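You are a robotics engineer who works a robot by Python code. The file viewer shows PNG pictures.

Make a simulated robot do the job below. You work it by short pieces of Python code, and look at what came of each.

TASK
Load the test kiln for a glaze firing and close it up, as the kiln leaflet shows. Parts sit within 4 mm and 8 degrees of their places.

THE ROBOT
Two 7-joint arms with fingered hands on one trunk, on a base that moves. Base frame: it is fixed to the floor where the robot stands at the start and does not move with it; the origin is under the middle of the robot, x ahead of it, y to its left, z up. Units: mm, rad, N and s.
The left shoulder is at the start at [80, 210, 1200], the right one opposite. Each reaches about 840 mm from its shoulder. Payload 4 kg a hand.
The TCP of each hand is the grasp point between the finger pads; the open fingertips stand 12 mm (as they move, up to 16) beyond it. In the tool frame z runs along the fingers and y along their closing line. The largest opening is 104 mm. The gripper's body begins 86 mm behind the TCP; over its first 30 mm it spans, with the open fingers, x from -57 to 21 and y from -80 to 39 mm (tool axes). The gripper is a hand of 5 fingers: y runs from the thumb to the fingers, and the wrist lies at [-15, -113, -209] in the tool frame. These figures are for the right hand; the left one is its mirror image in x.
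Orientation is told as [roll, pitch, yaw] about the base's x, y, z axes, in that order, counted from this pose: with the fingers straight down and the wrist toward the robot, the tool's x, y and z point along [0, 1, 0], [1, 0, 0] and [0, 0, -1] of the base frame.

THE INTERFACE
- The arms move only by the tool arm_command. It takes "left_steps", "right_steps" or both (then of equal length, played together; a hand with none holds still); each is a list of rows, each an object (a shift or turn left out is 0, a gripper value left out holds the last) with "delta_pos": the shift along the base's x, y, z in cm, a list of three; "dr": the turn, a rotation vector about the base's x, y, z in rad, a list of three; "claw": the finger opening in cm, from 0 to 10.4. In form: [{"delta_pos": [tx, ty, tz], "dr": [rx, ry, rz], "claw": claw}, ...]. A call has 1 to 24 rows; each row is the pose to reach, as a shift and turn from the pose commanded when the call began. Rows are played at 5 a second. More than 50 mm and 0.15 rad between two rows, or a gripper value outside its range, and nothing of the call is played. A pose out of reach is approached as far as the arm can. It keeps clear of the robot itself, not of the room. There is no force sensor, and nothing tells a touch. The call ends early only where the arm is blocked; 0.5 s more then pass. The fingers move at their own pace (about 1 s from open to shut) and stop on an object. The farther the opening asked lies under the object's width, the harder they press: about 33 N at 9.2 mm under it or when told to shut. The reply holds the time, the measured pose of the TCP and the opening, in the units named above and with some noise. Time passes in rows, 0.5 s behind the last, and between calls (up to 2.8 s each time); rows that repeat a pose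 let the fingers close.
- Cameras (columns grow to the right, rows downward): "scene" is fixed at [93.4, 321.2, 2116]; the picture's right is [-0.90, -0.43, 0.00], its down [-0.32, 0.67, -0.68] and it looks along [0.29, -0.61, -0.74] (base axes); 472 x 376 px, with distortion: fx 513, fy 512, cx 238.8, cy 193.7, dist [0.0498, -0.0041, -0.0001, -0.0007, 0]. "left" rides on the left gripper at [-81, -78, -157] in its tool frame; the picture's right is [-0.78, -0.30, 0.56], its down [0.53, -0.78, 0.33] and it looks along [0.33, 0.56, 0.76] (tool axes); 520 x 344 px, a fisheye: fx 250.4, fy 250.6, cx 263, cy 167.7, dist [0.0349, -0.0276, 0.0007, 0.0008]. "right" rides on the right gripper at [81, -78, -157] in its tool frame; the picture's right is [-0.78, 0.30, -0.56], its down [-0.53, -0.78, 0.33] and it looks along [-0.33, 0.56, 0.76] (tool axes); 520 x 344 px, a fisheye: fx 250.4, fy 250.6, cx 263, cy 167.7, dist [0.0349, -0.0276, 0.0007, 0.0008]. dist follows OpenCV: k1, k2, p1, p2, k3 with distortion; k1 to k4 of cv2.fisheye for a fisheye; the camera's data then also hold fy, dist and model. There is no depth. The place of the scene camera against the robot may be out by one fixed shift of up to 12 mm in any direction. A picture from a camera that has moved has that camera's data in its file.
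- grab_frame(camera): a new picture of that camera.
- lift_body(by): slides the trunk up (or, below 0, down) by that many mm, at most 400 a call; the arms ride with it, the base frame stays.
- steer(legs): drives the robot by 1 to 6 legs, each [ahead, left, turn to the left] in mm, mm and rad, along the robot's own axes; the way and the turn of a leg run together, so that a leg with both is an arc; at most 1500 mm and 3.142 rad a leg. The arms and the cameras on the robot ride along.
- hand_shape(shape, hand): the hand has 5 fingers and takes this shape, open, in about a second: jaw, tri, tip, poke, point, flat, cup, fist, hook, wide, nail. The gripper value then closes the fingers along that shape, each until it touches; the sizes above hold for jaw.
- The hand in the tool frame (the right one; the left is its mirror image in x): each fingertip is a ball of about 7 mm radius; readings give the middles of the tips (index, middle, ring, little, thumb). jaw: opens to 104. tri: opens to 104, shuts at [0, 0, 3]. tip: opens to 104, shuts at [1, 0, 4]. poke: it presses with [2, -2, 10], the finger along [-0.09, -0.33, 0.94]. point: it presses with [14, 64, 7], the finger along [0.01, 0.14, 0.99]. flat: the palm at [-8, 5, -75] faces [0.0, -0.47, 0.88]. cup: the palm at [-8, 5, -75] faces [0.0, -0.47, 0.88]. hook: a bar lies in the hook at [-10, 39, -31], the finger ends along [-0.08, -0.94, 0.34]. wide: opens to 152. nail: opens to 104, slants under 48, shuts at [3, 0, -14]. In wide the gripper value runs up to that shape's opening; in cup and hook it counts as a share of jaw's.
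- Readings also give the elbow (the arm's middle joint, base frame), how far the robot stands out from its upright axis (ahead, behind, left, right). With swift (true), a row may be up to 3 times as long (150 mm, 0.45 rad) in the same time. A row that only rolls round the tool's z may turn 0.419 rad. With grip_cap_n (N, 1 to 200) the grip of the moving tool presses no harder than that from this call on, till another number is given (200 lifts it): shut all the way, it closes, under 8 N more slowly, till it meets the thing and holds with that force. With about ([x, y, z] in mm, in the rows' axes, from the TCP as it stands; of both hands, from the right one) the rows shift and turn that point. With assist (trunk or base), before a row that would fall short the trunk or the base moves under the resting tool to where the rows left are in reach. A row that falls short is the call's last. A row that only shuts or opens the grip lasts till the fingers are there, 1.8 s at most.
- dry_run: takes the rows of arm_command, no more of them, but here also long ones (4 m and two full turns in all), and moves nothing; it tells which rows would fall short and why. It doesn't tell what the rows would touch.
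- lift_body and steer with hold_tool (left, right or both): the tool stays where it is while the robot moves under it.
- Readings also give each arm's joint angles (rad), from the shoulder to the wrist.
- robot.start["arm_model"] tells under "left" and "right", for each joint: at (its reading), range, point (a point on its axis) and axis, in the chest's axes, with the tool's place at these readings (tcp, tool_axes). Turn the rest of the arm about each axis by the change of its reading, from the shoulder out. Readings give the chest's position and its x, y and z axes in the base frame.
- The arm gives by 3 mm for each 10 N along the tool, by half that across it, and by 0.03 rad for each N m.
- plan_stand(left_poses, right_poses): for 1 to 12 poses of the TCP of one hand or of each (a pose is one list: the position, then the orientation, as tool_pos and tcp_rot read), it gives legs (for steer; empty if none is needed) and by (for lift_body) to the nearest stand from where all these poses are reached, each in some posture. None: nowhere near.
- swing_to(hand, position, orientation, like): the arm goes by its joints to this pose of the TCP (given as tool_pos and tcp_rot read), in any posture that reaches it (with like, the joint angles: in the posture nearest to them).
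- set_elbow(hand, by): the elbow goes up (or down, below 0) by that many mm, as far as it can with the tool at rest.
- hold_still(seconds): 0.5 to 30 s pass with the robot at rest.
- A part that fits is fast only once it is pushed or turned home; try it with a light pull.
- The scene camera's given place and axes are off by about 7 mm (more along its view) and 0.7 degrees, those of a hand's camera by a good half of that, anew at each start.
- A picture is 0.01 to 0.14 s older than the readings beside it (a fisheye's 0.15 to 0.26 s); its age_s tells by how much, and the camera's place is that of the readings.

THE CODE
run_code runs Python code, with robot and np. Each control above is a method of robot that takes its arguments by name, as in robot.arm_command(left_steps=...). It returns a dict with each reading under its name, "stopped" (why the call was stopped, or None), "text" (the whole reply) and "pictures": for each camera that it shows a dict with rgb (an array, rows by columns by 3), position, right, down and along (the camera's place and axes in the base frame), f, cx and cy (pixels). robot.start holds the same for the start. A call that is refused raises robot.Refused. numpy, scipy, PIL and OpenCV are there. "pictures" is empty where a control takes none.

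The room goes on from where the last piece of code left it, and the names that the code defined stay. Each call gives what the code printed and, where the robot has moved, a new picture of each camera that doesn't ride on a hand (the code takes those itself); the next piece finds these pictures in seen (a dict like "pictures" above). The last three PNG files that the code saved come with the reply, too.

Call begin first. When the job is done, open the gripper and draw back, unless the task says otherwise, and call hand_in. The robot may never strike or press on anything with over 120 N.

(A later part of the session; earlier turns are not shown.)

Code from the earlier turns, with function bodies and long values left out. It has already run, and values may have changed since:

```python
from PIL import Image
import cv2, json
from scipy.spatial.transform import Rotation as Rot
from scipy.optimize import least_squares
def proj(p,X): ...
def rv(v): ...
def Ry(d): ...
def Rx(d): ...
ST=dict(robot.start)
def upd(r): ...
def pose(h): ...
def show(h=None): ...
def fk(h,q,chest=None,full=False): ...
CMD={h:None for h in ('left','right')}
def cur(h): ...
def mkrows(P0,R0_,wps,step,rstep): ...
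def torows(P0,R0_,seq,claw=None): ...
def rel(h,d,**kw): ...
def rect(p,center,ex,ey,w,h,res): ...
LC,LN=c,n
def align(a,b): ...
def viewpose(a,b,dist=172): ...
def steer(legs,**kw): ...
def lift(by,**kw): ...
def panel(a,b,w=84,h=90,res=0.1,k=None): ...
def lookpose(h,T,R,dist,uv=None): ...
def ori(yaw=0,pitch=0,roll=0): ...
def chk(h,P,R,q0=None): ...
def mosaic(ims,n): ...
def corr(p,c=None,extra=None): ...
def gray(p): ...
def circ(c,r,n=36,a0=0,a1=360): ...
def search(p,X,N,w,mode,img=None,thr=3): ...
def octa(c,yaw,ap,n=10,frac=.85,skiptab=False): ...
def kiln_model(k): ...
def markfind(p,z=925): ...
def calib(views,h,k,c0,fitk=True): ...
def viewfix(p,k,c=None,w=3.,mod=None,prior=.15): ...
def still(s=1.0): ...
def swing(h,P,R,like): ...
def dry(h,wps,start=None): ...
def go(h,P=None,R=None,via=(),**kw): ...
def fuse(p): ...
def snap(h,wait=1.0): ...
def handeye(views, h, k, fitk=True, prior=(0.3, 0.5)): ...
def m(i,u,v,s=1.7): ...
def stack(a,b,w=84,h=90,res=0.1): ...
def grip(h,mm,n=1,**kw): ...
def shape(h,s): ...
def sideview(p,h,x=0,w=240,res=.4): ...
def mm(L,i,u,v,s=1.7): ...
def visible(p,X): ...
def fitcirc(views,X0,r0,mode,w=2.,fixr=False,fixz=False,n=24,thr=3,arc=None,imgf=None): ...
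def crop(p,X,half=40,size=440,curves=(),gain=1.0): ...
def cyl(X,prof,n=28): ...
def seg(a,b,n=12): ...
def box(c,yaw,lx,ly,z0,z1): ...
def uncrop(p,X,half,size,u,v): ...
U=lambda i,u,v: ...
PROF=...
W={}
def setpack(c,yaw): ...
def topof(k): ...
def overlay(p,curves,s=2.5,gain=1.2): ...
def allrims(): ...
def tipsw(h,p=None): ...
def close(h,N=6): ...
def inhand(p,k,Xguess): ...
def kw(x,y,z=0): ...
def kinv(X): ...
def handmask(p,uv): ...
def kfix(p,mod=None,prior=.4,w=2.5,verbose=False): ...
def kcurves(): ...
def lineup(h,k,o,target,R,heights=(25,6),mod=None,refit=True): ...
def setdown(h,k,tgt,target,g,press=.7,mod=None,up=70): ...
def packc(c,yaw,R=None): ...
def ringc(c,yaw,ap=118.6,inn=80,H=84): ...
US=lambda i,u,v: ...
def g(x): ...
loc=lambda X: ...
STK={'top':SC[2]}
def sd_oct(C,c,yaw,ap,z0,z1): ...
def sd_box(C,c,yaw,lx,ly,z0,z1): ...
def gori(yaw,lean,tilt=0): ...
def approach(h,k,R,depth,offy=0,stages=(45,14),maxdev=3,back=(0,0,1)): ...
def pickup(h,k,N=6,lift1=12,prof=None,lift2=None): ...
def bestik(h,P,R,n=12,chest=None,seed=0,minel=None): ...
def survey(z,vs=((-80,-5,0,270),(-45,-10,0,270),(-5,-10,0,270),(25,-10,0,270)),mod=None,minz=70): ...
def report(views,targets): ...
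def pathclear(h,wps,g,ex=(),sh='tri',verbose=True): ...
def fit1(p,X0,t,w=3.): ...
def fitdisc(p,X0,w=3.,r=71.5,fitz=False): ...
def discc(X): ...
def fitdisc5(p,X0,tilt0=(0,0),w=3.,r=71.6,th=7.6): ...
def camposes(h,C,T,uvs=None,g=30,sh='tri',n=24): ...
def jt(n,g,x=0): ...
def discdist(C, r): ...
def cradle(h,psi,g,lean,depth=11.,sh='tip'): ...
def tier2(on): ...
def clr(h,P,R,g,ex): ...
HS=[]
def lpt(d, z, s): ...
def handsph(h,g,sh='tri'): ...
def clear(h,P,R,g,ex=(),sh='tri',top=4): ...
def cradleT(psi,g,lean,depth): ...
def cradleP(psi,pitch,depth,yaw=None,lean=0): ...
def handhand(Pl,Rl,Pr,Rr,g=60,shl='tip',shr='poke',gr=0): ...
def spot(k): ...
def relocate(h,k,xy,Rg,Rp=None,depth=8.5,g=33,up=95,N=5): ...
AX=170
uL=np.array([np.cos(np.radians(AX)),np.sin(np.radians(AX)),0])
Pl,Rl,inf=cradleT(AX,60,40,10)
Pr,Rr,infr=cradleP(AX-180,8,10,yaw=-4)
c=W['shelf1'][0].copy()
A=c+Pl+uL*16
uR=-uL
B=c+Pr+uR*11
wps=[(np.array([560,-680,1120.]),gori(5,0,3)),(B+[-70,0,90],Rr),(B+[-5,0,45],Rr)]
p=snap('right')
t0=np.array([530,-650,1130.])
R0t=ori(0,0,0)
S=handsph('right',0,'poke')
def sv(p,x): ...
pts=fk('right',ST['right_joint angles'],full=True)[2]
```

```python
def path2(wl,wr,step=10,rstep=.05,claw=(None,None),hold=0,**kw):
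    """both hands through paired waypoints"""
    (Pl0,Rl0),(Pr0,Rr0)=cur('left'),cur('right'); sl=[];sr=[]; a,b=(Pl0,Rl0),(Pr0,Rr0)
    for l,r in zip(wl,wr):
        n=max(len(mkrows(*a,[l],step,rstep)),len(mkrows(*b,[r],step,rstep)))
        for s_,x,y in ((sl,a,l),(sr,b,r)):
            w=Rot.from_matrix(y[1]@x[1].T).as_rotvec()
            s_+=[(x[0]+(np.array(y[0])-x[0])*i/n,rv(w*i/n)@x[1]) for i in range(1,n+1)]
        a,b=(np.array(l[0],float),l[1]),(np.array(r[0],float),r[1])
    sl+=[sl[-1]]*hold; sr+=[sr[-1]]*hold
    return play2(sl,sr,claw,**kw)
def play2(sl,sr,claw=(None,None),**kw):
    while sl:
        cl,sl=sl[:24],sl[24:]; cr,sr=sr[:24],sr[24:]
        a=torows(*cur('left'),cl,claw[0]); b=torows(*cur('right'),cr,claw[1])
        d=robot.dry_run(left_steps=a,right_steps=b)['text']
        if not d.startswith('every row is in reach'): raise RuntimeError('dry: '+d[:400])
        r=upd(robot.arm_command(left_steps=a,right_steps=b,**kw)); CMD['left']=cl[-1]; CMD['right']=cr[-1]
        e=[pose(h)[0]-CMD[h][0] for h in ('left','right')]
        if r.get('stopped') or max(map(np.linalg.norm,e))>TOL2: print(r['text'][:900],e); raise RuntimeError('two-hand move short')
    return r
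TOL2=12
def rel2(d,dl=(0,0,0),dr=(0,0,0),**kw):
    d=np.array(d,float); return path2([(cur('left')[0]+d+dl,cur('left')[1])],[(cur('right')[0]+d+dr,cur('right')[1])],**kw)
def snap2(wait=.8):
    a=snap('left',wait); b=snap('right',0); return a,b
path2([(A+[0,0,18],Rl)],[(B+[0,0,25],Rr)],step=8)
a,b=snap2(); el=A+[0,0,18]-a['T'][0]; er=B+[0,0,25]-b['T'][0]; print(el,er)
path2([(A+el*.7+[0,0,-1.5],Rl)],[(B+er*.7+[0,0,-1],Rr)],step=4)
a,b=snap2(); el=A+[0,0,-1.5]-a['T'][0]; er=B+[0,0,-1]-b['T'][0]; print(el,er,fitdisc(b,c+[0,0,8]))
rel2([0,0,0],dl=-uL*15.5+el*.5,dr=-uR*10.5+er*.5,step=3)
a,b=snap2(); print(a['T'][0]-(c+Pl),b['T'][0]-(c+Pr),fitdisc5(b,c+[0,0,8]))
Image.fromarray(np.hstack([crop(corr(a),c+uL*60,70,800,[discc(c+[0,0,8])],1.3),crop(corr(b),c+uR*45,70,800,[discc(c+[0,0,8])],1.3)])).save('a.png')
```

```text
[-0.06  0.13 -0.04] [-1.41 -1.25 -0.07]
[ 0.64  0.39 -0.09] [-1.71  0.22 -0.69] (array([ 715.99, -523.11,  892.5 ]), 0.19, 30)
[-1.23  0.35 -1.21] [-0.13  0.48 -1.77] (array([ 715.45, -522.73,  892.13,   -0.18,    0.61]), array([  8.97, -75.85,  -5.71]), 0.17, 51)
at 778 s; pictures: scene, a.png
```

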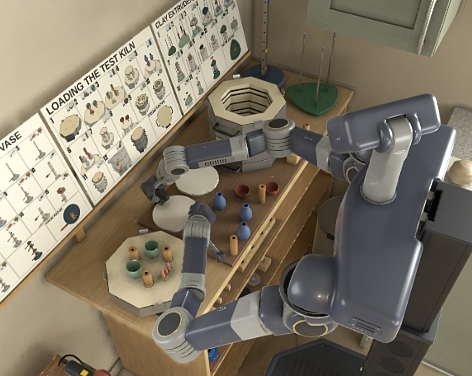

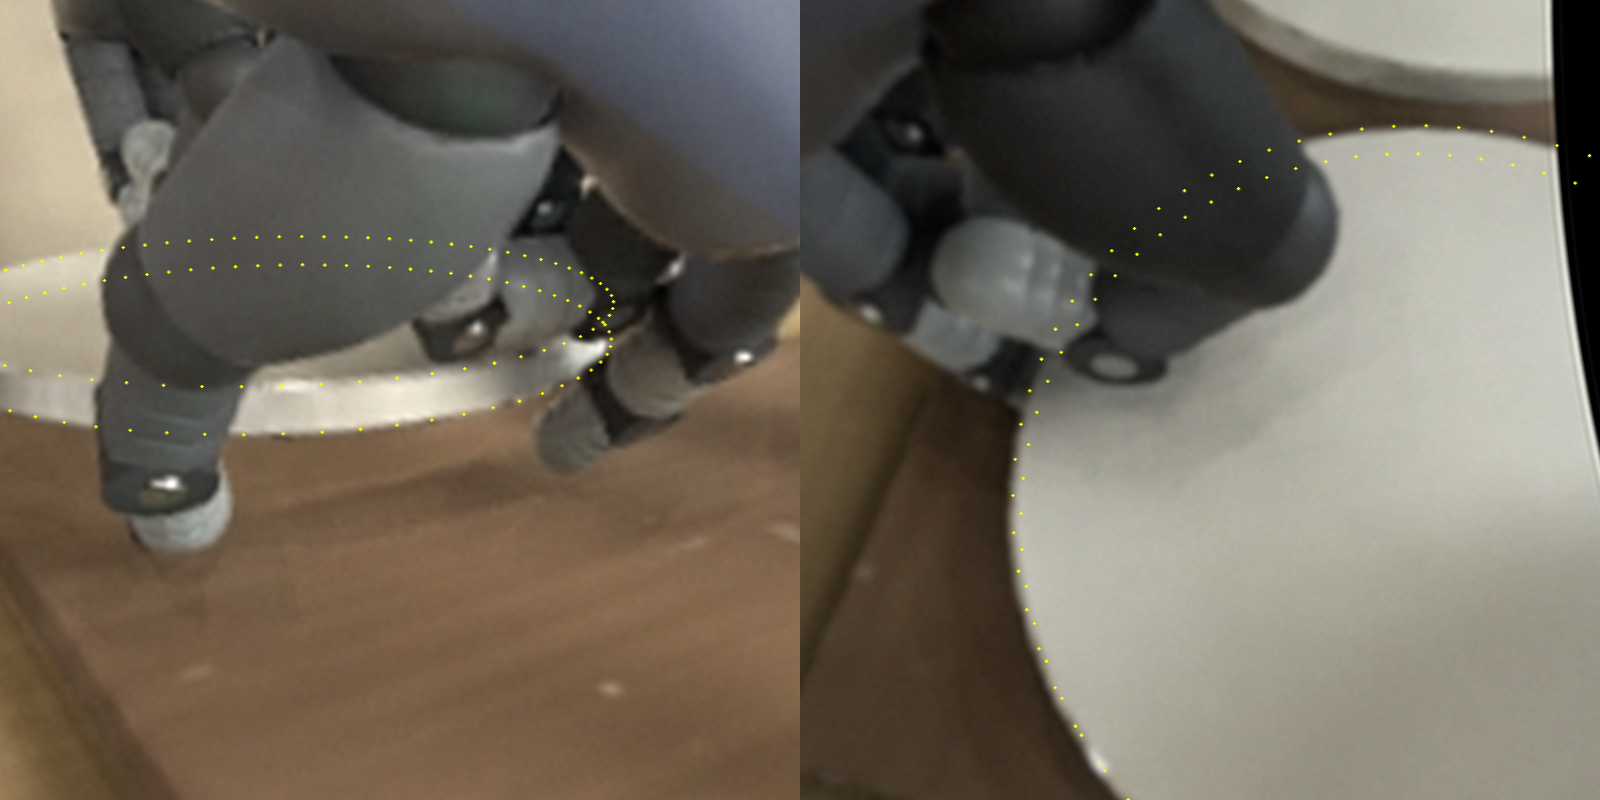

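```python
def fitdiscN(ps,X0,tilt0=(0,0),w=3.,r=71.6,th=7.6):
    qs=[corr(p) for p in ps]; x=np.r_[X0,tilt0].astype(float); _,N0=circ([0,0,0],r,120)
    def pts(y,far):
        Rm=Rx(y[3])@Ry(y[4]); return (N0*r+np.where(far[:,None],0,np.array([0,0,-th])))@Rm.T+y[:3],N0@Rm.T
    for it in range(3):
        ob=[]
        for p,q in zip(ps,qs):
            far=(N0*((x[:3]+N0*r)-q['position'])).sum(1)>0
            X,N=pts(x,far); m_,n_,ok=search(q,X,N,w if it==0 else 1.5,'down',thr=6); ok&=handmask(p,m_); ob.append((q,far,m_,n_,ok))
        s=least_squares(lambda y:np.r_[np.concatenate([((proj(q,pts(y,far)[0])-m_)*n_).sum(1)[ok] for q,far,m_,n_,ok in ob]),y[3:]*.1],x,loss='cauchy',f_scale=.4); x=s.x
    return x,round(float(np.sqrt(np.median(s.fun**2))),2),[int(o[4].sum()) for o in ob]
def discc2(x): return (discc([0,0,0]))@(Rx(x[3])@Ry(x[4])).T+x[:3]
def showcradle(a,b,x,name='a.png'):
    Image.fromarray(np.hstack([crop(corr(a),x[:3]+uL*50,80,700,[discc2(x)],1.3),crop(corr(b),x[:3]+uR*20,95,700,[discc2(x)],1.3)])).save(name)
print(fitdiscN([a,b],c+[0,0,8]))
rel2([0,0,0],dl=-uL*1.8,dr=-uR*1.0,step=2)
rel2([0,0,9],step=1.5)
a,b=snap2(1); x=fitdiscN([a,b],c+[0,0,16]); print(x,fitdisc5(b,c+[0,0,16]),a['T'][0]-Pl-c,b['T'][0]-Pr-c,ST['left_fingertips'],ST['right_fingertips'])
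a,b=snap2(5); x=fitdiscN([a,b],x[0][:3]); print(x,fitdisc5(b,x[0][:3]))
showcradle(a,b,x[0])
```

```text
(array([ 715.28, -522.69,  892.19,   -0.02,   -0.49]), 0.13, [34, 50])
(array([ 716.63, -523.42,  898.34,    2.79,    6.02]), 0.32, [21, 40]) (array([ 716.4 , -523.13,  896.3 ,    0.06,    3.81]), array([  9.12, -75.19,  -0.33]), 0.16, 48) [ 0.85 -0.18  7.63] [ 0.92 -0.06  7.9 ] [[-0.7, 37.9, 4.2], [9.5, -4.4, -47.0], [25.2, -6.5, -54.8], [35.6, -8.8, -62.2], [0.5, -37.7, 3.0]] [[1.9, -0.1, 2.5], [-9.5, -4.6, -47.3], [-25.3, -6.8, -54.4], [-36.8, -8.4, -62.0], [6.0, -3.0, -40.6]]
(array([ 714.57, -523.51,  899.35,    2.08,    3.56]), 0.21, [12, 49]) (array([ 714.3 , -523.17,  896.62,   -0.41,    3.34]), array([  8.65, -76.92,  -0.5 ]), 0.17, 52)
at 786 s; pictures: scene, a.png
```

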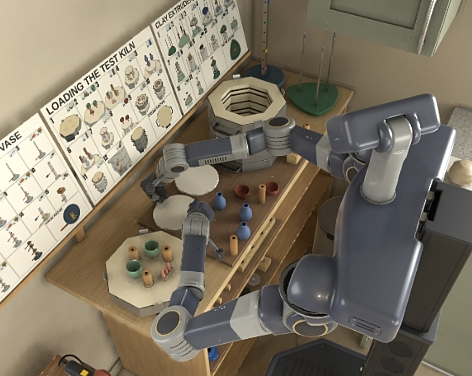

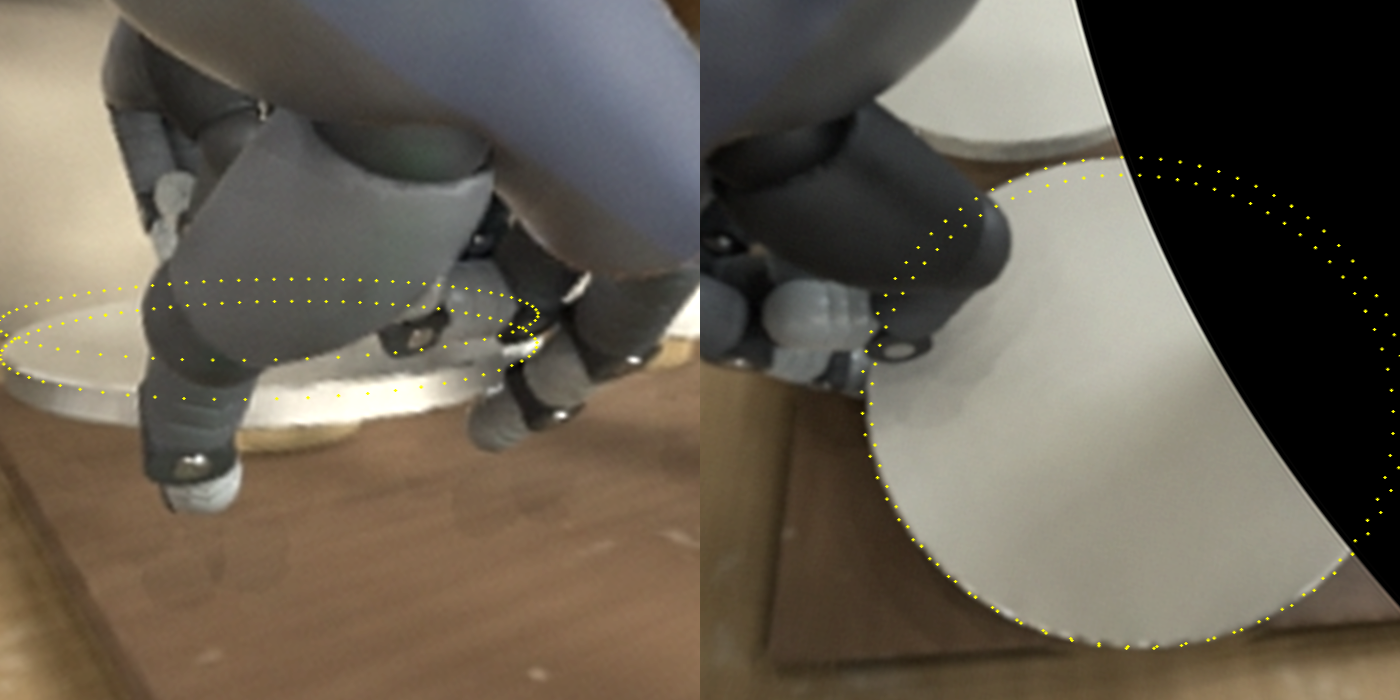

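```python
def fitdiscM(ps,X0,dzs=(-6,-3,0,3),tilts=((0,0),(0,3),(0,-3),(-2,2),(2,0))):
    best=None
    for dz in dzs:
        for t in tilts:
            x,e,n=fitdiscN(ps,np.array(X0)+[0,0,dz],t); sc=sum(n)*(1/(1+(e/.3)**2))
            if best is None or sc>best[0]: best=(sc,x,e,n)
    return best[1:]
x=fitdiscM([a,b],[714.5,-523.3,897]); print(x); showcradle(a,b,x[0])
```

```text
(array([ 714.36, -523.12,  896.04,   -0.93,    3.4 ]), 0.12, [29, 52])
at 786 s; pictures: a.png
```

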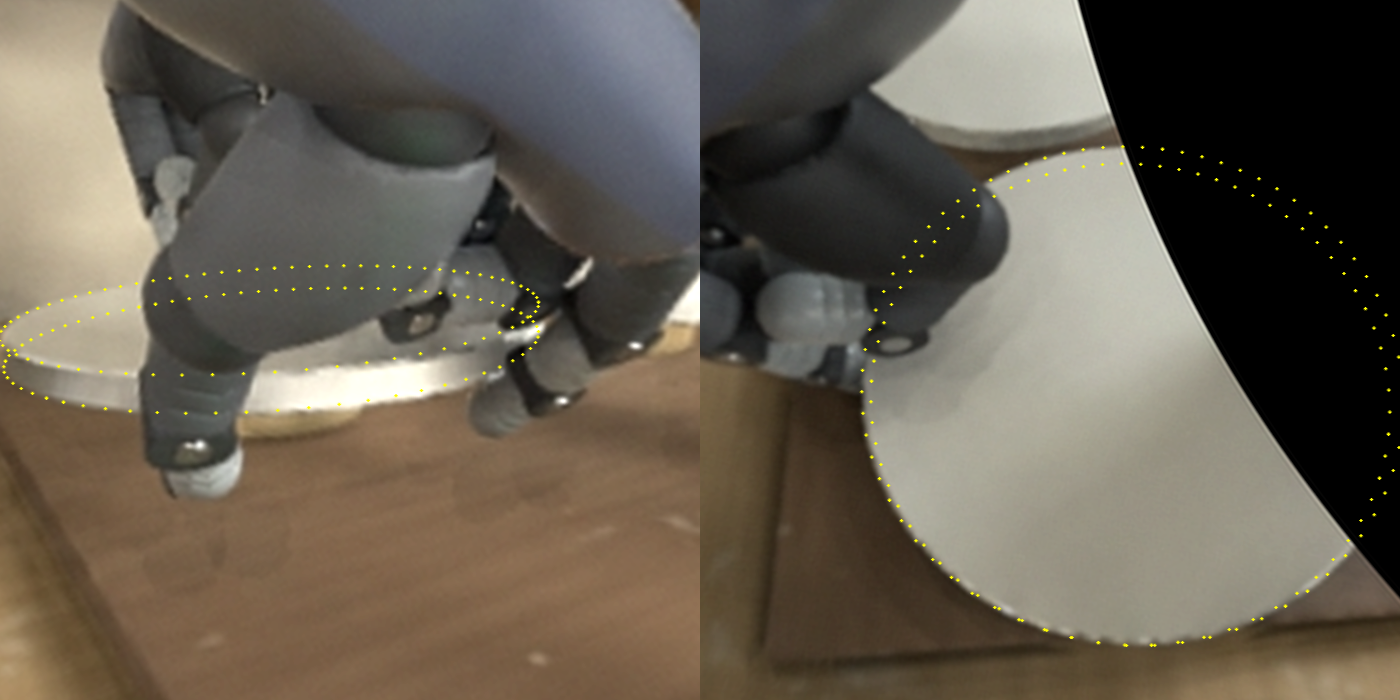

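```python
import inspect
show('left');show('right')
print(c,Pl,Pr,uL,uR)
print(CMD)
```

```text
left [ 653.6 -511.1  884. ] [  39.9   -0.1 -100. ] gap 58.5 q [ 0.34  1.11 -1.63  1.43  0.99 -0.55 -0.79] elb [ 435.1 -102.7 1085.4]
base [110.5, -420.8, -0.0] chest [115.4, -420.6, 1214.7] t 786.4
right [ 790.  -537.3  885.3] [-0.2  8.  -3.8] gap 0.1 q [ 0.28  1.31 -1.48  0.87  0.97 -1.08  0.76] elb [ 463.6 -728.2 1135.4]
base [110.5, -420.8, -0.0] chest [115.4, -420.6, 1214.7] t 786.4
[ 714.8 -523.3  884.5] [-61.71  12.79  -7.63] [ 74.33 -13.79  -6.83] [-0.98  0.17  0.  ] [ 0.98 -0.17 -0.  ]
{'left': (array([ 654.64, -510.45,  884.3 ]), array([[ 0.75, -0.17,  0.63],
       [-0.13, -0.98, -0.11],
       [ 0.64,  0.  , -0.77]])), 'right': (array([ 786.79, -537.77,  885.28]), array([[ 0.07,  0.99, -0.14],
       [ 1.  , -0.07,  0.01],
       [ 0.  , -0.14, -0.99]]))}
at 786 s; pictures: none, as the robot has not moved
```

```python
a,b=snap2()
x,e,n=fitdiscM([a,b],[714.4,-523.1,896.0]); print(x.round(1),e,n)
showcradle(a,b,x)
Image.fromarray(np.hstack([a['rgb'],b['rgb']])).resize((2080,688),Image.LANCZOS).save('b.png')
print({k:v for k,v in ST.items() if 'finger' in k})
```

```text
[ 714.7 -523.1  896.    -0.9    3.7] 0.12 [29, 52]
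{'left_finger_gap': 58.6, 'left_fingertips': [[-1.5, 35.3, 4.3], [9.2, -4.1, -49.8], [24.7, -5.8, -57.1], [36.1, -8.1, -62.3], [-2.0, -36.2, 2.9]], 'right_finger_gap': 0.1, 'right_fingertips': [[1.9, -0.1, 2.5], [-9.5, -4.6, -47.3], [-25.3, -6.8, -54.4], [-36.8, -8.4, -62.0], [6.0, -3.0, -40.6]]}
at 787 s; pictures: scene, a.png
```

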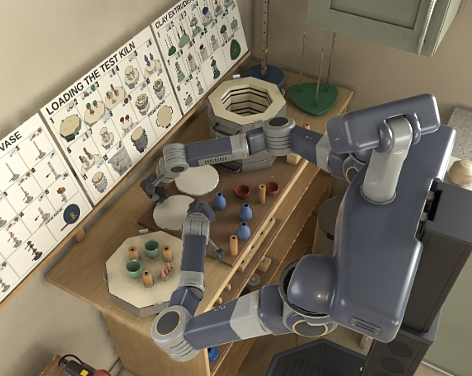

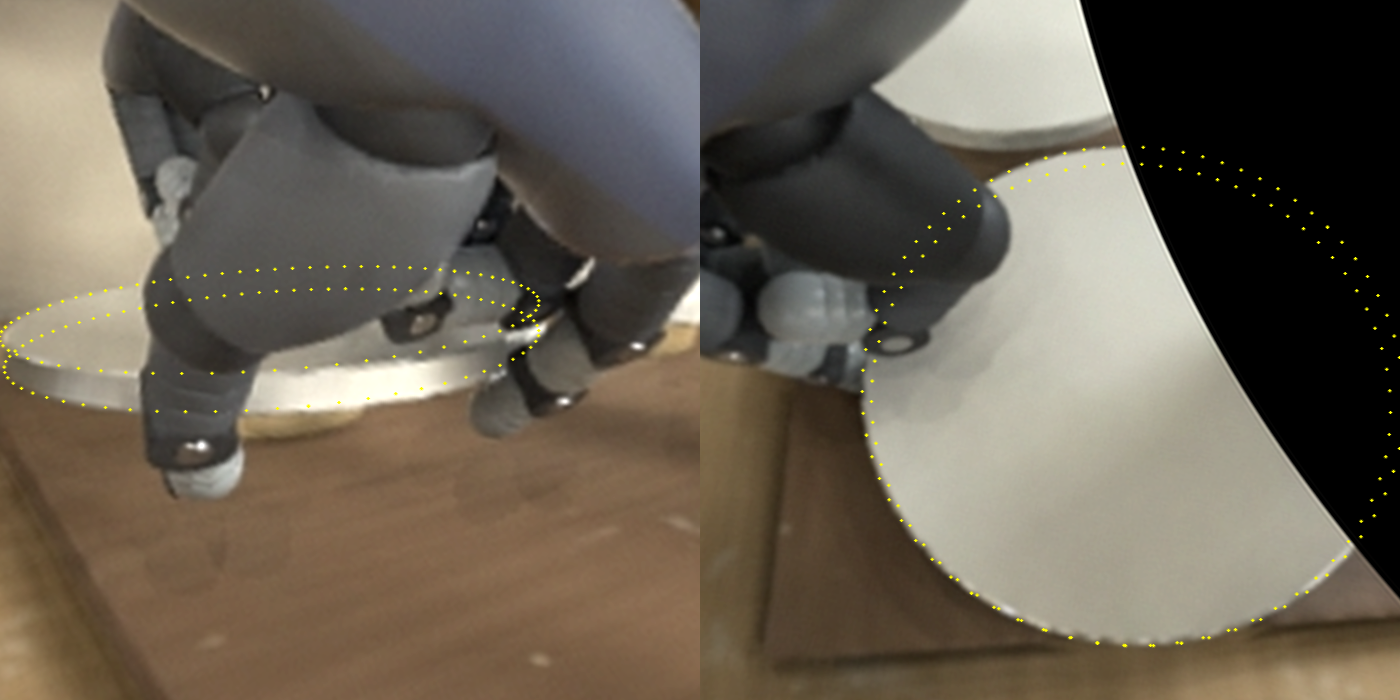

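```python
print('b.png',b['rgb'].shape)
acc={'left':[],'right':[]}
for i in range(5):
    still(.5)
    for h in acc:
        t,R=pose(h); tf,Rf=fk(h,np.array(ST[h+'_joint angles']))[:2]
        acc[h].append(np.r_[t-CMD[h][0],np.degrees(Rot.from_matrix(R@CMD[h][1].T).as_rotvec()),tf-CMD[h][0]])
for h in acc: print(h,np.array(acc[h]).mean(0).round(2),np.array(acc[h]).std(0).round(2))
print(ST['right_fingertips'],ST['left_fingertips'])
Image.fromarray(np.hstack([a['rgb'],b['rgb']])).resize((1560,516),Image.LANCZOS).save('b.png')
```

```text
b.png (344, 520, 3)
left [-0.98 -0.67 -0.32 -0.1   0.08 -0.04 -1.86  1.03  0.94] [0.14 0.04 0.04 0.   0.   0.   0.15 0.11 0.08]
right [ 3.09  0.55  0.   -0.17 -0.02  0.24  0.06  1.8   0.89] [0.07 0.04 0.07 0.   0.   0.   0.08 0.48 0.03]
[[2.0, 0.7, 2.8], [-9.5, -4.6, -47.3], [-25.3, -6.8, -54.4], [-36.8, -8.4, -62.0], [6.0, -3.0, -40.6]] [[-1.5, 35.3, 4.3], [9.2, -4.1, -49.8], [24.7, -5.8, -57.1], [36.1, -8.1, -62.3], [0.2, -37.3, 2.7]]
at 790 s; pictures: scene, b.png
```

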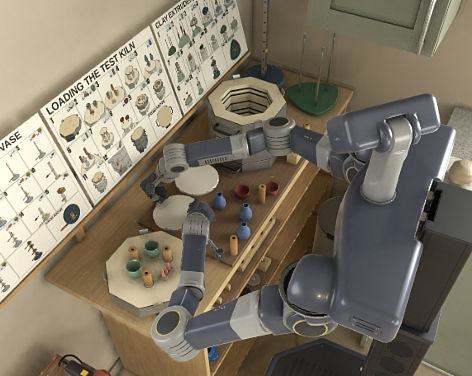

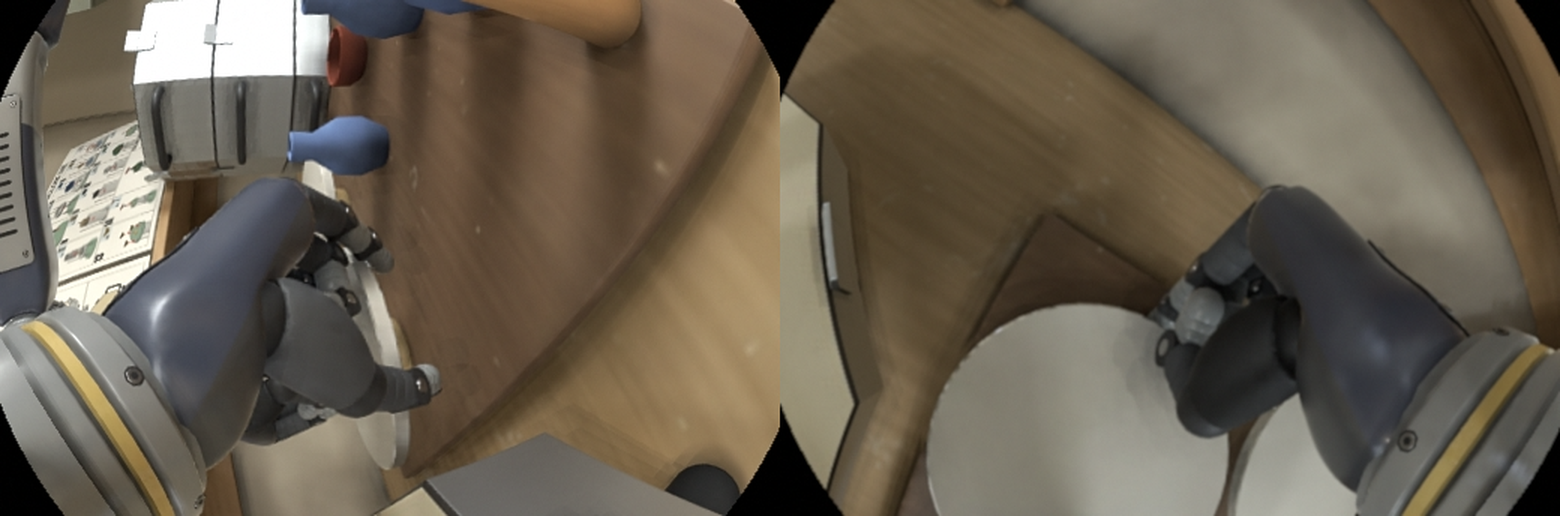

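```python
print(a['T'][0],b['T'][0])
for nm,ps in (('both',[a,b]),('right',[b]),('left',[a])):
    x1,e,n=fitdiscN(ps,x[:3],x[3:]); print(nm,x1.round(1),e,n)
    Rm=Rx(x1[3])@Ry(x1[4]); cb=x1[:3]-Rm@[0,0,8]
    for h,p,sh,g in (('right',b,'poke',0),('left',a,'tip',60)):
        S=handsph(h,g,sh); C=(S[:,:3]@p['T'][1].T+p['T'][0]-cb)@Rm
        d,ph=discdist(C,S[:,3]); T=(tipsw(h,p)-cb)@Rm
        print('  ',h,'min d',d.min().round(1),d.argmin(),'tips r,z',np.c_[np.hypot(T[:,0],T[:,1]),T[:,2]][[0,4]].round(1).tolist())
T=tipsw('right',b)
def ballc(C,p,r=7):
    d=C-corr(p)['position']; d/=np.linalg.norm(d); e1=np.cross(d,[0,0,1.]); e1/=np.linalg.norm(e1); e2=np.cross(d,e1); t=np.linspace(0,2*np.pi,24)
    return C+r*(np.cos(t)[:,None]*e1+np.sin(t)[:,None]*e2)
TL=tipsw('left',a)
Image.fromarray(np.hstack([crop(corr(b),T[0],45,700,[discc2(x)]+[ballc(t,b) for t in T],1.8),crop(corr(a),x[:3]+uL*50,60,700,[discc2(x)]+[ballc(t,a) for t in list(TL)+[T[0]]],1.5)])).save('a.png')
```

```text
[ 653.44 -510.96  883.52] [ 789.74 -536.82  885.45]
both [ 714.7 -523.1  896.    -0.9    3.7] 0.13 [28, 52]
   right min d -2.9 0 tips r,z [[77.1, -0.7], [76.5, 42.9]]
   left min d -1.0 2 tips r,z [[68.4, -13.3], [71.2, -9.1]]
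right [ 714.6 -523.2  896.6   -0.4    3.7] 0.13 [52]
   right min d -2.6 0 tips r,z [[77.2, -1.3], [76.6, 42.3]]
   left min d -0.4 3 tips r,z [[68.4, -13.6], [71.0, -10.2]]
left [ 754.9 -532.2  883.6   -0.5    1.2] 0.11 [31]
   right min d -7.7 0 tips r,z [[35.4, 7.7], [37.0, 51.2]]
   left min d 27.7 23 tips r,z [[106.8, 1.4], [109.5, 4.5]]
at 790 s; pictures: a.png
```

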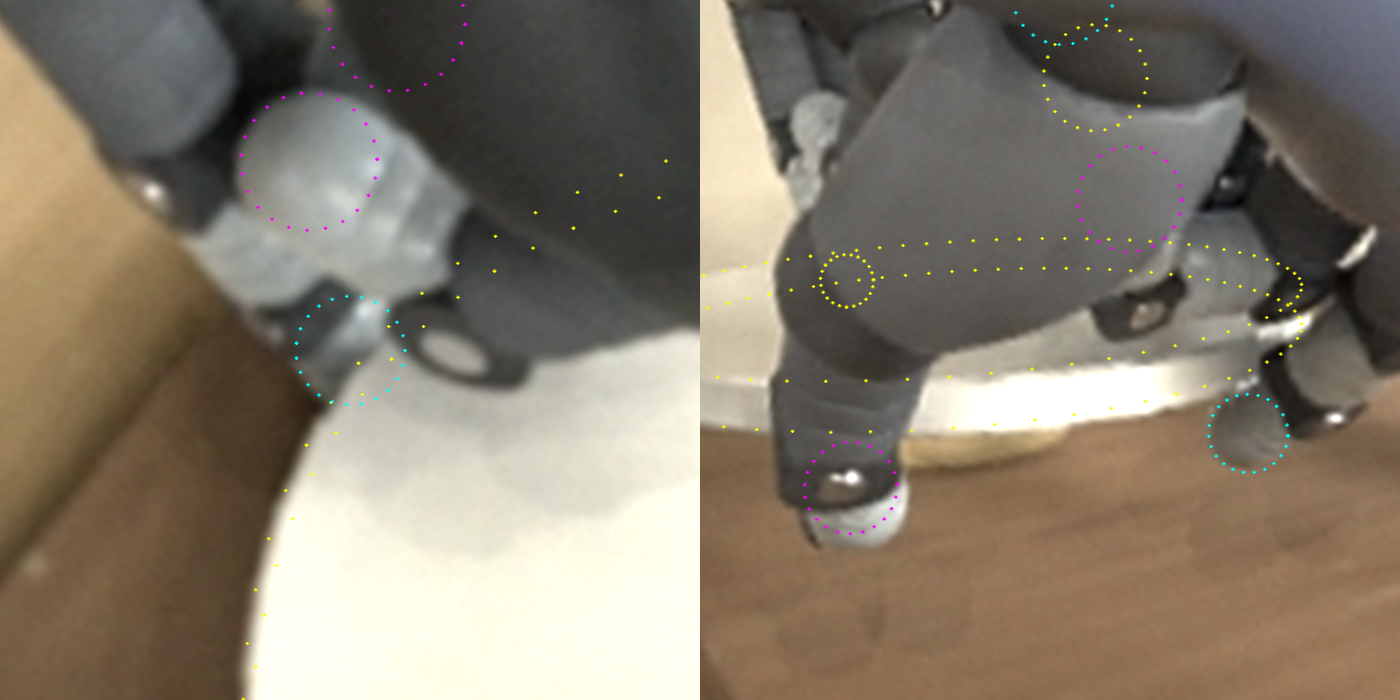

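```python
CMD['right']=(np.array([789.8,-537.1,885.35]),CMD['right'][1])
CMD['left']=(np.array([653.6,-511.0,883.8]),CMD['left'][1])
def cstate(a,b,x):
    Rm=Rx(x[3])@Ry(x[4]); cb=x[:3]-Rm@[0,0,8]
    for h,p,sh,g in (('right',b,'poke',0),('left',a,'tip',60)):
        S=handsph(h,g,sh); C=(S[:,:3]@p['T'][1].T+p['T'][0]-cb)@Rm
        d,ph=discdist(C,S[:,3]); T=(tipsw(h,p)-cb)@Rm
        print('  ',h,p['T'][0].round(1),'dev',(p['T'][0]-CMD[h][0]).round(1),'min d',d.min().round(1),d.argmin(),'tips r,z,ang',np.c_[np.hypot(T[:,0],T[:,1]),T[:,2],np.degrees(np.arctan2(T[:,1],T[:,0]))][[0,4] if h=='left' else [0]].round(1).tolist())
rel2((0,0,-8),dr=uL*2.5+[0,0,-1],step=3)
a,b=snap2(); x,e,n=fitdiscM([a,b],[714.4,-523.1,893.0]); print(x.round(1),e,n); cstate(a,b,x)
rel2((0,0,0),dr=uL*3,step=1.5)
a,b=snap2(); x,e,n=fitdiscM([a,b],x[:3]); print(x.round(1),e,n); cstate(a,b,x)
showcradle(a,b,x)
```

```text
[ 712.2 -523.4  892.3    0.1   -0.4] 0.11 [33, 50]
   right [ 785.1 -536.5  876.2] dev [-2.3  0.2 -0.2] min d -0.6 5 tips r,z,ang [[75.0, -12.2, -8.7]]
   left [ 653.8 -511.2  877. ] dev [ 0.2 -0.2  1.2] min d -2.5 28 tips r,z,ang [[67.1, -10.9, -160.1], [69.8, -9.0, 135.9]]
[ 713.6 -523.6  892.4   -0.3   -0.4] 0.12 [33, 51]
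   right [ 784.2 -536.4  876.4] dev [-0.1 -0.2  0. ] min d -2.6 6 tips r,z,ang [[72.5, -11.6, -8.5]]
   left [ 653.8 -511.3  877. ] dev [ 0.2 -0.3  1.2] min d -1.6 2 tips r,z,ang [[68.4, -11.3, -160.6], [71.0, -8.9, 136.6]]
at 793 s; pictures: scene, a.png
```

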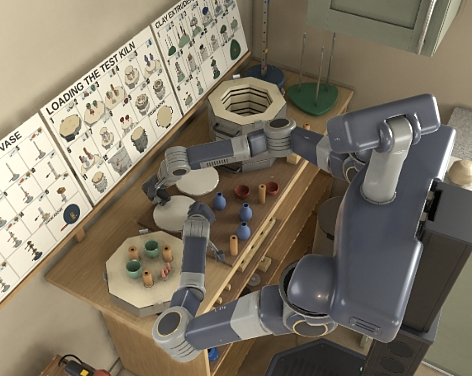

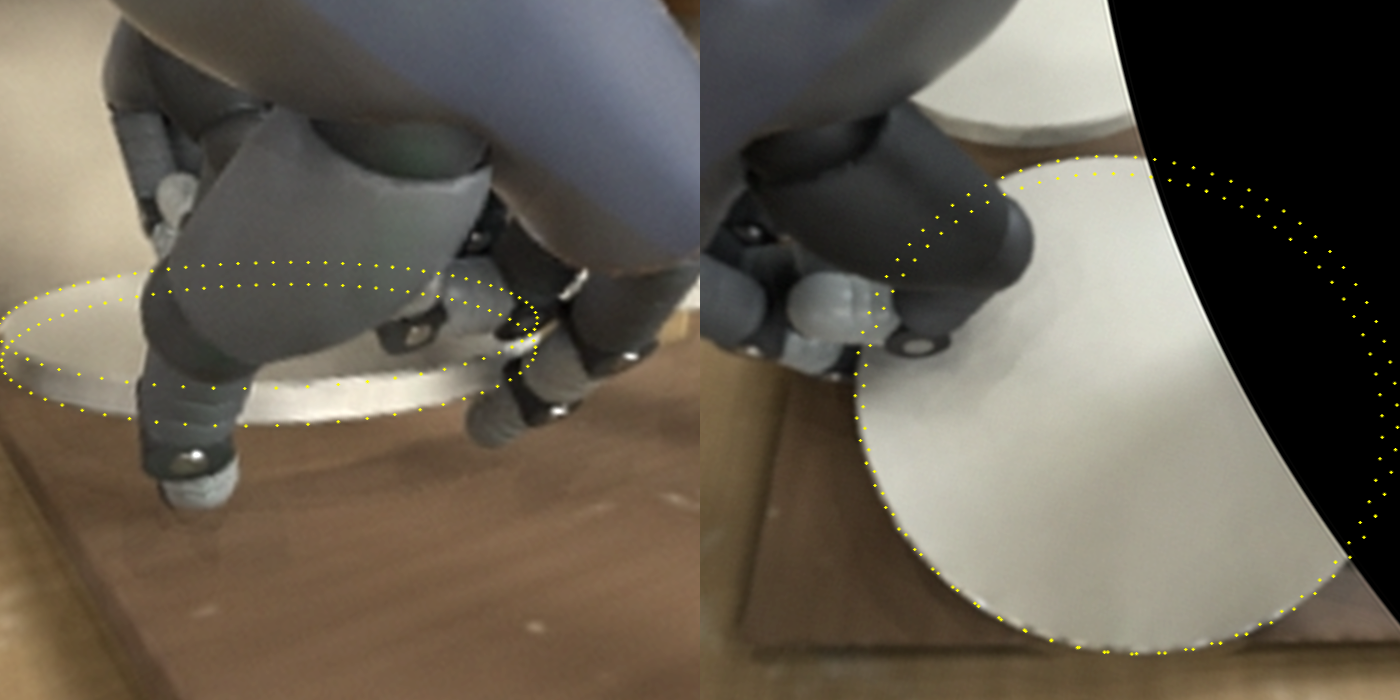

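```python
rel2((0,0,8),dr=uL*0.5,step=2)
a,b=snap2(); x,e,n=fitdiscM([a,b],[713,-523.5,899.0]); print(x.round(1),e,n); cstate(a,b,x)
showcradle(a,b,x)
```

```text
[ 711.2 -523.5  899.6   -1.1   -0.6] 0.14 [30, 51]
   right [ 782.5 -536.4  884.7] dev [-1.4 -0.3  0.4] min d -2.3 5 tips r,z,ang [[72.1, -10.8, -8.4]]
   left [ 653.7 -511.1  883.7] dev [ 0.1 -0.1 -0.1] min d -3.1 3 tips r,z,ang [[66.2, -11.8, -160.3], [70.7, -10.2, 135.6]]
at 796 s; pictures: scene, a.png
```

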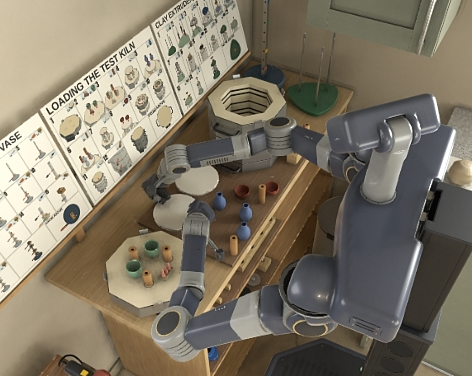

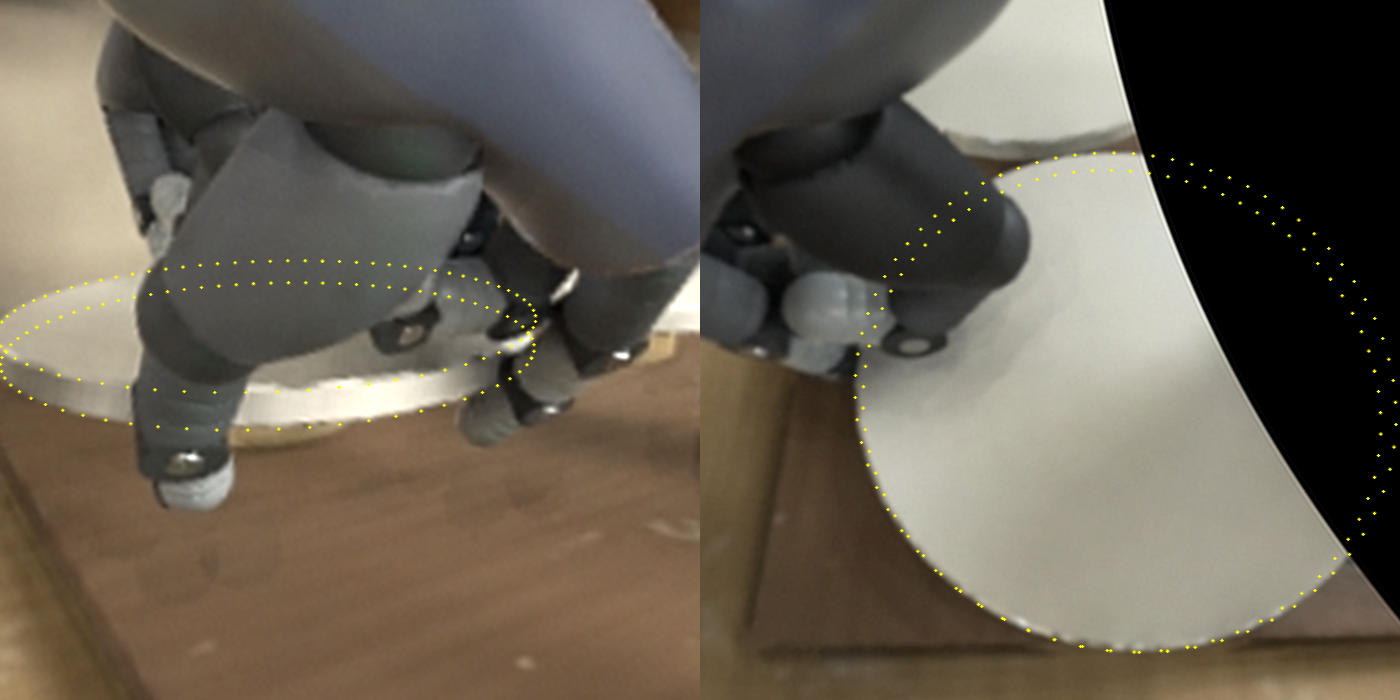

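```python
def relR(p,x):
    Rm=Rx(x[3])@Ry(x[4]); P,R=p['T']; return ((x[:3]-P)@R).round(1)
print('rel right',relR(b,x))
rel2((0,0,0),dr=uL*1.0,step=1)
a,b=snap2(); x,e,n=fitdiscM([a,b],x[:3]); print(x.round(1),e,n,relR(b,x)); cstate(a,b,x)
still(10)
a,b=snap2(); x,e,n=fitdiscM([a,b],x[:3]); print(x.round(1),e,n,relR(b,x)); cstate(a,b,x)
rel2((8,-8,4),step=4); rel2((-8,8,-4),step=4)
a,b=snap2(); x,e,n=fitdiscM([a,b],x[:3]); print(x.round(1),e,n,relR(b,x)); cstate(a,b,x)
showcradle(a,b,x)
print(W); print(STK)
```

```text
rel right [  8.1 -73.4  -4.7]
[ 711.3 -522.5  899.8   -1.     0. ] 0.12 [30, 51] [  7.9 -73.   -4.8]
   right [ 782.2 -535.1  884.9] dev [-0.7  0.8  0.6] min d -3.1 5 tips r,z,ang [[71.9, -10.0, -8.2]]
   left [ 653.5 -511.1  883.7] dev [-0.1 -0.1 -0.1] min d -3.0 3 tips r,z,ang [[66.6, -12.7, -159.6], [70.1, -11.1, 136.2]]
[ 709.7 -522.   902.4    1.7   -0.6] 0.12 [30, 51] [  8.  -74.3  -7.3]
   right [ 781.6 -534.8  884.9] dev [-1.3  1.1  0.5] min d -0.8 6 tips r,z,ang [[69.5, -10.7, -8.5]]
   left [ 654.  -511.   884.2] dev [0.4 0.  0.4] min d -2.1 29 tips r,z,ang [[64.8, -12.5, -158.5], [65.1, -14.2, 138.2]]
[ 709.8 -521.1  902.9    1.5   -1.2] 0.14 [23, 51] [  8.6 -74.9  -6.8]
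   right [ 782.3 -534.5  885.8] dev [-0.6  1.4  1.4] min d -0.1 6 tips r,z,ang [[69.5, -10.8, -9.0]]
   left [ 654.1 -511.   883.1] dev [ 0.5  0.  -0.7] min d -1.7 5 tips r,z,ang [[65.4, -13.5, -157.9], [64.8, -15.1, 139.0]]
{'postA': [array([ 497.67, -482.47,  862.  ]), 'postT'], 'postB': [array([ 641.69, -258.2 ,  919.52]), 'postS'], 'postC': [array([ 635.56, -348.53,  919.52]), 'postS'], 'postD': [array([ 503.8, -700.7,  862. ]), 'postT'], 'postE': [array([ 716.67, -306.93,  919.52]), 'postS'], 'postF': [array([  483.1, -1039.4,   862. ]), 'postT'], 'cup1': [array([ 688.32, -267.09,  919.52]), 'cup'], 'cup2': [array([ 682.58, -345.2 ,  919.52]), 'cup'], 'bowl1': [array([ 573.1, -702.7,  862. ]), 'bowl'], 'bowl2': [array([ 493.3, -755.5,  862. ]), 'bowl'], 'vase1': [array([ 495.55, -546.61,  862.  ]), 'vase'], 'vase2': [array([ 615.5, -623.1,  862. ]), 'vase'], 'vase3': [array([ 521.2, -616.7,  862. ]), 'vase'], 'shelf1': [array([ 714.8, -523.3,  884.5]), 'shelf'], 'shelf2': [array([ 728.6, -681.1,  884.5]), 'shelf'], 'cone0': [array([ 610.34, -314.95,  919.52]), 'cone'], 'cone1': [array([ 611.25, -300.98,  919.52]), 'cone'], 'cone2': [array([ 612.16, -287.01,  919.52]), 'cone'], 'plug1': [array([ 481.3, -929.1,  862. ]), 'plug'], 'plug2': [array([ 477.8, -990.1,  862. ]), 'plug']}
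{'top': np.float64(1070.80640225423)}
at 811 s; pictures: scene, a.png
```

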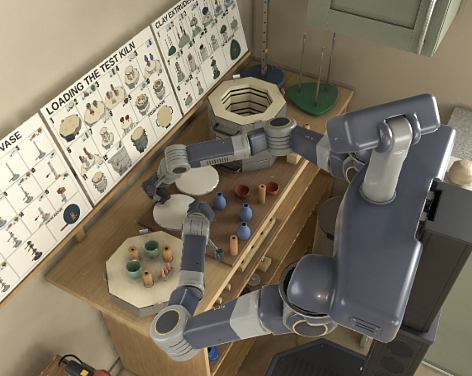

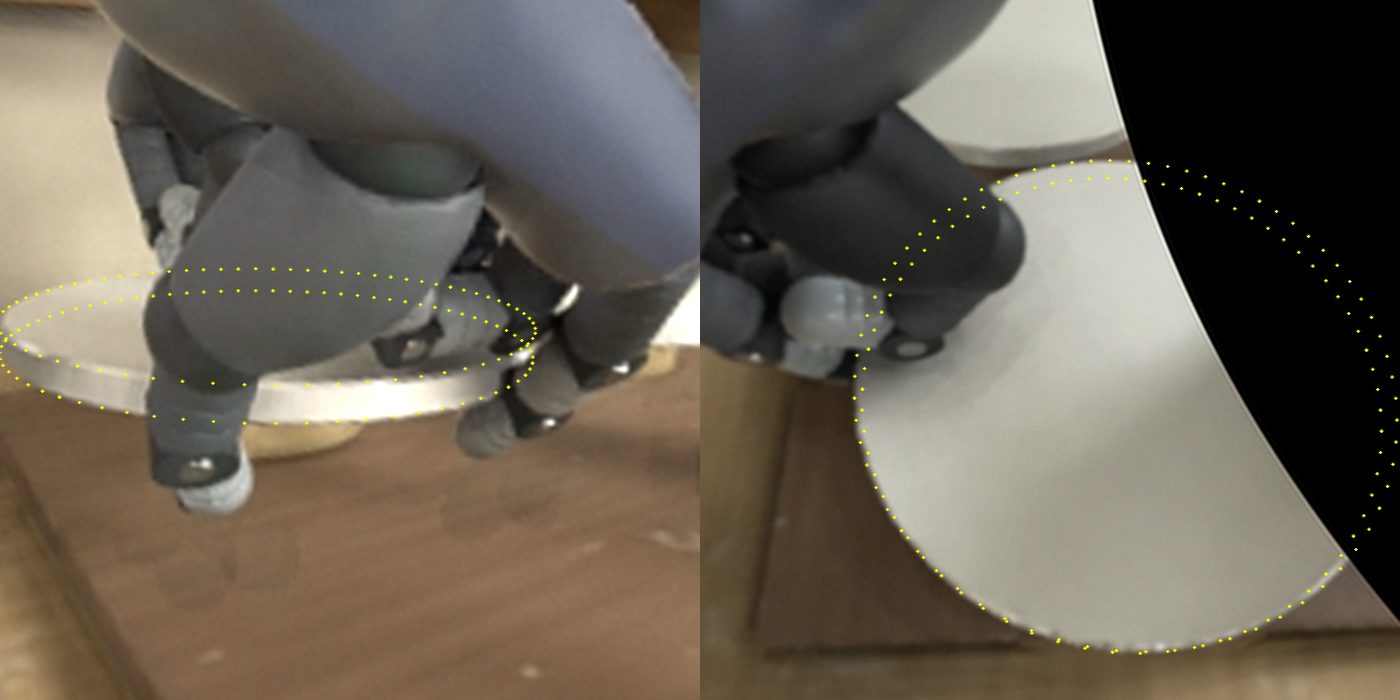

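```python
still(8)
a,b=snap2(); x,e,n=fitdiscM([a,b],x[:3]); print(x.round(1),e,n,relR(b,x)); cstate(a,b,x)
cb=x[:3]-[0,0,8]; oL=cur('left')[0]-cb; oR=cur('right')[0]-cb; print(oL,oR)
T1=kw(0,0,48)
wps=[cb+[-30,0,12],cb+[-55,5,60],np.r_[cb[0]-58,cb[1]+10,1008],np.r_[T1[0],T1[1],1008],T1+[0,0,8],T1]
prev=cb
for w in wps:
    for s in (.25,.5,.75,1):
        p=prev+(w-prev)*s
        print(p.round(),clear('left',p+oL,Rl,60,('shelf1',),'tip',2),clear('right',p+oR,Rr,0,('shelf1',),'poke',2))
    prev=w
pathclear('left',[(w+oL,Rl) for w in wps],60,('shelf1',),'tip'); pathclear('right',[(w+oR,Rr) for w in wps],0,('shelf1',),'poke')
```

```text
[ 710.2 -521.5  902.7    1.4   -0.8] 0.14 [25, 51] [  8.8 -74.7  -7.6]
   right [ 782.4 -535.1  884.9] dev [-0.5  0.8  0.5] min d -0.1 6 tips r,z,ang [[69.4, -11.1, -9.1]]
   left [ 654.2 -511.1  883. ] dev [ 0.6 -0.1 -0.8] min d -1.3 5 tips r,z,ang [[65.3, -13.9, -158.1], [65.1, -15.3, 138.8]]
[-56.57  10.48 -10.9 ] [ 72.74 -14.41 -10.35]
[ 703. -521.  898.] [(14.9, 'board'), (28.6, 'kiln')] [(15.2, 'board'), (43.4, 'ledge')]
[ 695. -521.  901.] [(17.9, 'board'), (29.6, 'kiln')] [(18.2, 'board'), (49.7, 'ledge')]
[ 688. -521.  904.] [(20.9, 'board'), (30.7, 'kiln')] [(21.2, 'board'), (55.1, 'ledge')]
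[ 680. -521.  907.] [(23.9, 'board'), (32.0, 'kiln')] [(24.2, 'board'), (57.5, 'ledge')]
[ 674. -520.  919.] [(34.3, 'kiln'), (35.9, 'board')] [(36.2, 'board'), (51.8, 'ledge')]
[ 668. -519.  931.] [(36.0, 'kiln'), (47.9, 'board')] [(46.2, 'ledge'), (48.2, 'board')]
[ 661. -518.  943.] [(40.1, 'kiln'), (55.6, 'postA')] [(40.6, 'ledge'), (60.2, 'board')]
[ 655. -516.  955.] [(46.0, 'kiln'), (59.1, 'tab')] [(37.5, 'ledge'), (72.2, 'board')]
[ 654. -515.  968.] [(52.5, 'kiln'), (63.9, 'tab')] [(32.3, 'ledge'), (74.6, 'leaflet')]
[ 654. -514.  981.] [(60.5, 'kiln'), (70.0, 'tab')] [(30.7, 'ledge'), (59.4, 'leaflet')]
[ 653. -513.  995.] [(70.0, 'kiln'), (77.8, 'tab')] [(31.5, 'ledge'), (41.0, 'leaflet')]
[ 652. -511. 1008.] [(80.6, 'kiln'), (86.2, 'tab')] [(32.8, 'ledge'), (33.3, 'leaflet')]
[ 655. -460. 1008.] [(58.9, 'postC'), (61.1, 'tab')] [(33.1, 'ledge'), (33.9, 'leaflet')]
[ 658. -408. 1008.] [(26.0, 'postC'), (47.5, 'cone0')] [(33.5, 'ledge'), (34.6, 'leaflet')]
[ 661. -356. 1008.] [(24.9, 'cone0'), (25.4, 'cone1')] [(33.9, 'ledge'), (35.3, 'leaflet')]
[ 664. -304. 1008.] [(24.6, 'postB'), (27.1, 'cone0')] [(22.1, 'postE'), (34.3, 'ledge')]
[ 664. -304. 1000.] [(17.8, 'postB'), (20.1, 'cone0')] [(14.8, 'postE'), (33.9, 'ledge')]
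[ 664. -304.  992.] [(12.0, 'postB'), (13.8, 'cone0')] [(8.4, 'postE'), (33.9, 'ledge')]
[ 664. -304.  984.] [(8.5, 'postB'), (9.2, 'cone0')] [(4.4, 'postE'), (33.8, 'cup2')]
[ 664. -304.  976.] [(7.7, 'cone0'), (8.2, 'postB')] [(4.1, 'postE'), (32.0, 'cup2')]
[ 664. -304.  974.] [(7.5, 'cone0'), (8.2, 'postB')] [(4.1, 'postE'), (31.9, 'cup2')]
[ 664. -304.  972.] [(7.3, 'cone0'), (8.2, 'postB')] [(4.1, 'postE'), (31.5, 'kiln')]
[ 664. -304.  970.] [(7.1, 'cone0'), (8.2, 'postB')] [(4.1, 'postE'), (29.5, 'kiln')]
[ 664. -304.  968.] [(6.9, 'cone0'), (8.2, 'postB')] [(4.1, 'postE'), (27.5, 'kiln')]
hand (6.9, 'cone0', array([ 608., -294.,  957.])) arm (27, 'parts', array([ 639., -511.,  890.])) jmargin 0.66 q [ 1.12  1.18 -1.62  1.85  1.54 -0.78 -1.41]
hand (4.1, 'postE', array([ 737., -319.,  965.])) arm (29, 'leaflet', array([ 768., -536.,  890.])) jmargin 0.6 q [-0.23  1.46 -1.43  0.7   0.96 -1.3   1.05]
at 819 s; pictures: scene
```

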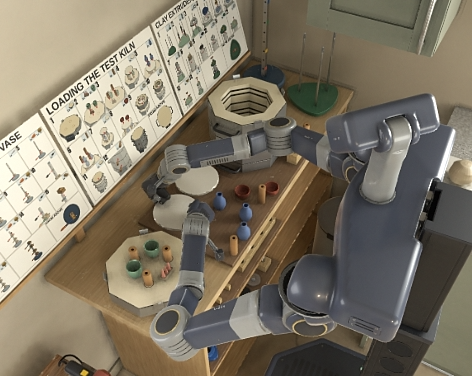

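```python
print(ST['right_fingertips'][0],ST['left_fingertips'][0],ST['left_fingertips'][4],PROF['cone'])
rel2((10,-5,0),step=4)
rel2((0,0,-9),step=2)
a,b=snap2(); x,e,n=fitdiscM([a,b],[720,-526.5,893.5]); print(x.round(1),e,n,relR(b,x)); cstate(a,b,x)
showcradle(a,b,x)
```

```text
[2.8, -3.6, 1.1] [-1.1, 34.4, 3.9] [-0.9, -33.8, 3.3] [(0, 9), (10, 9), (10.1, 5.5), (44, 2)]
[ 718.7 -527.7  894.3    1.7   -2.2] 0.12 [30, 50] [  9.4 -75.9  -8.4]
   right [ 791.9 -542.   875.4] dev [-1.  -1.1  0. ] min d -1.7 33 tips r,z,ang [[66.9, -12.2, -9.4]]
   left [ 663.5 -516.6  874.3] dev [-0.1 -0.6 -0.5] min d -2.4 29 tips r,z,ang [[65.0, -12.5, -158.6], [65.3, -14.5, 138.3]]
at 823 s; pictures: scene, a.png
```

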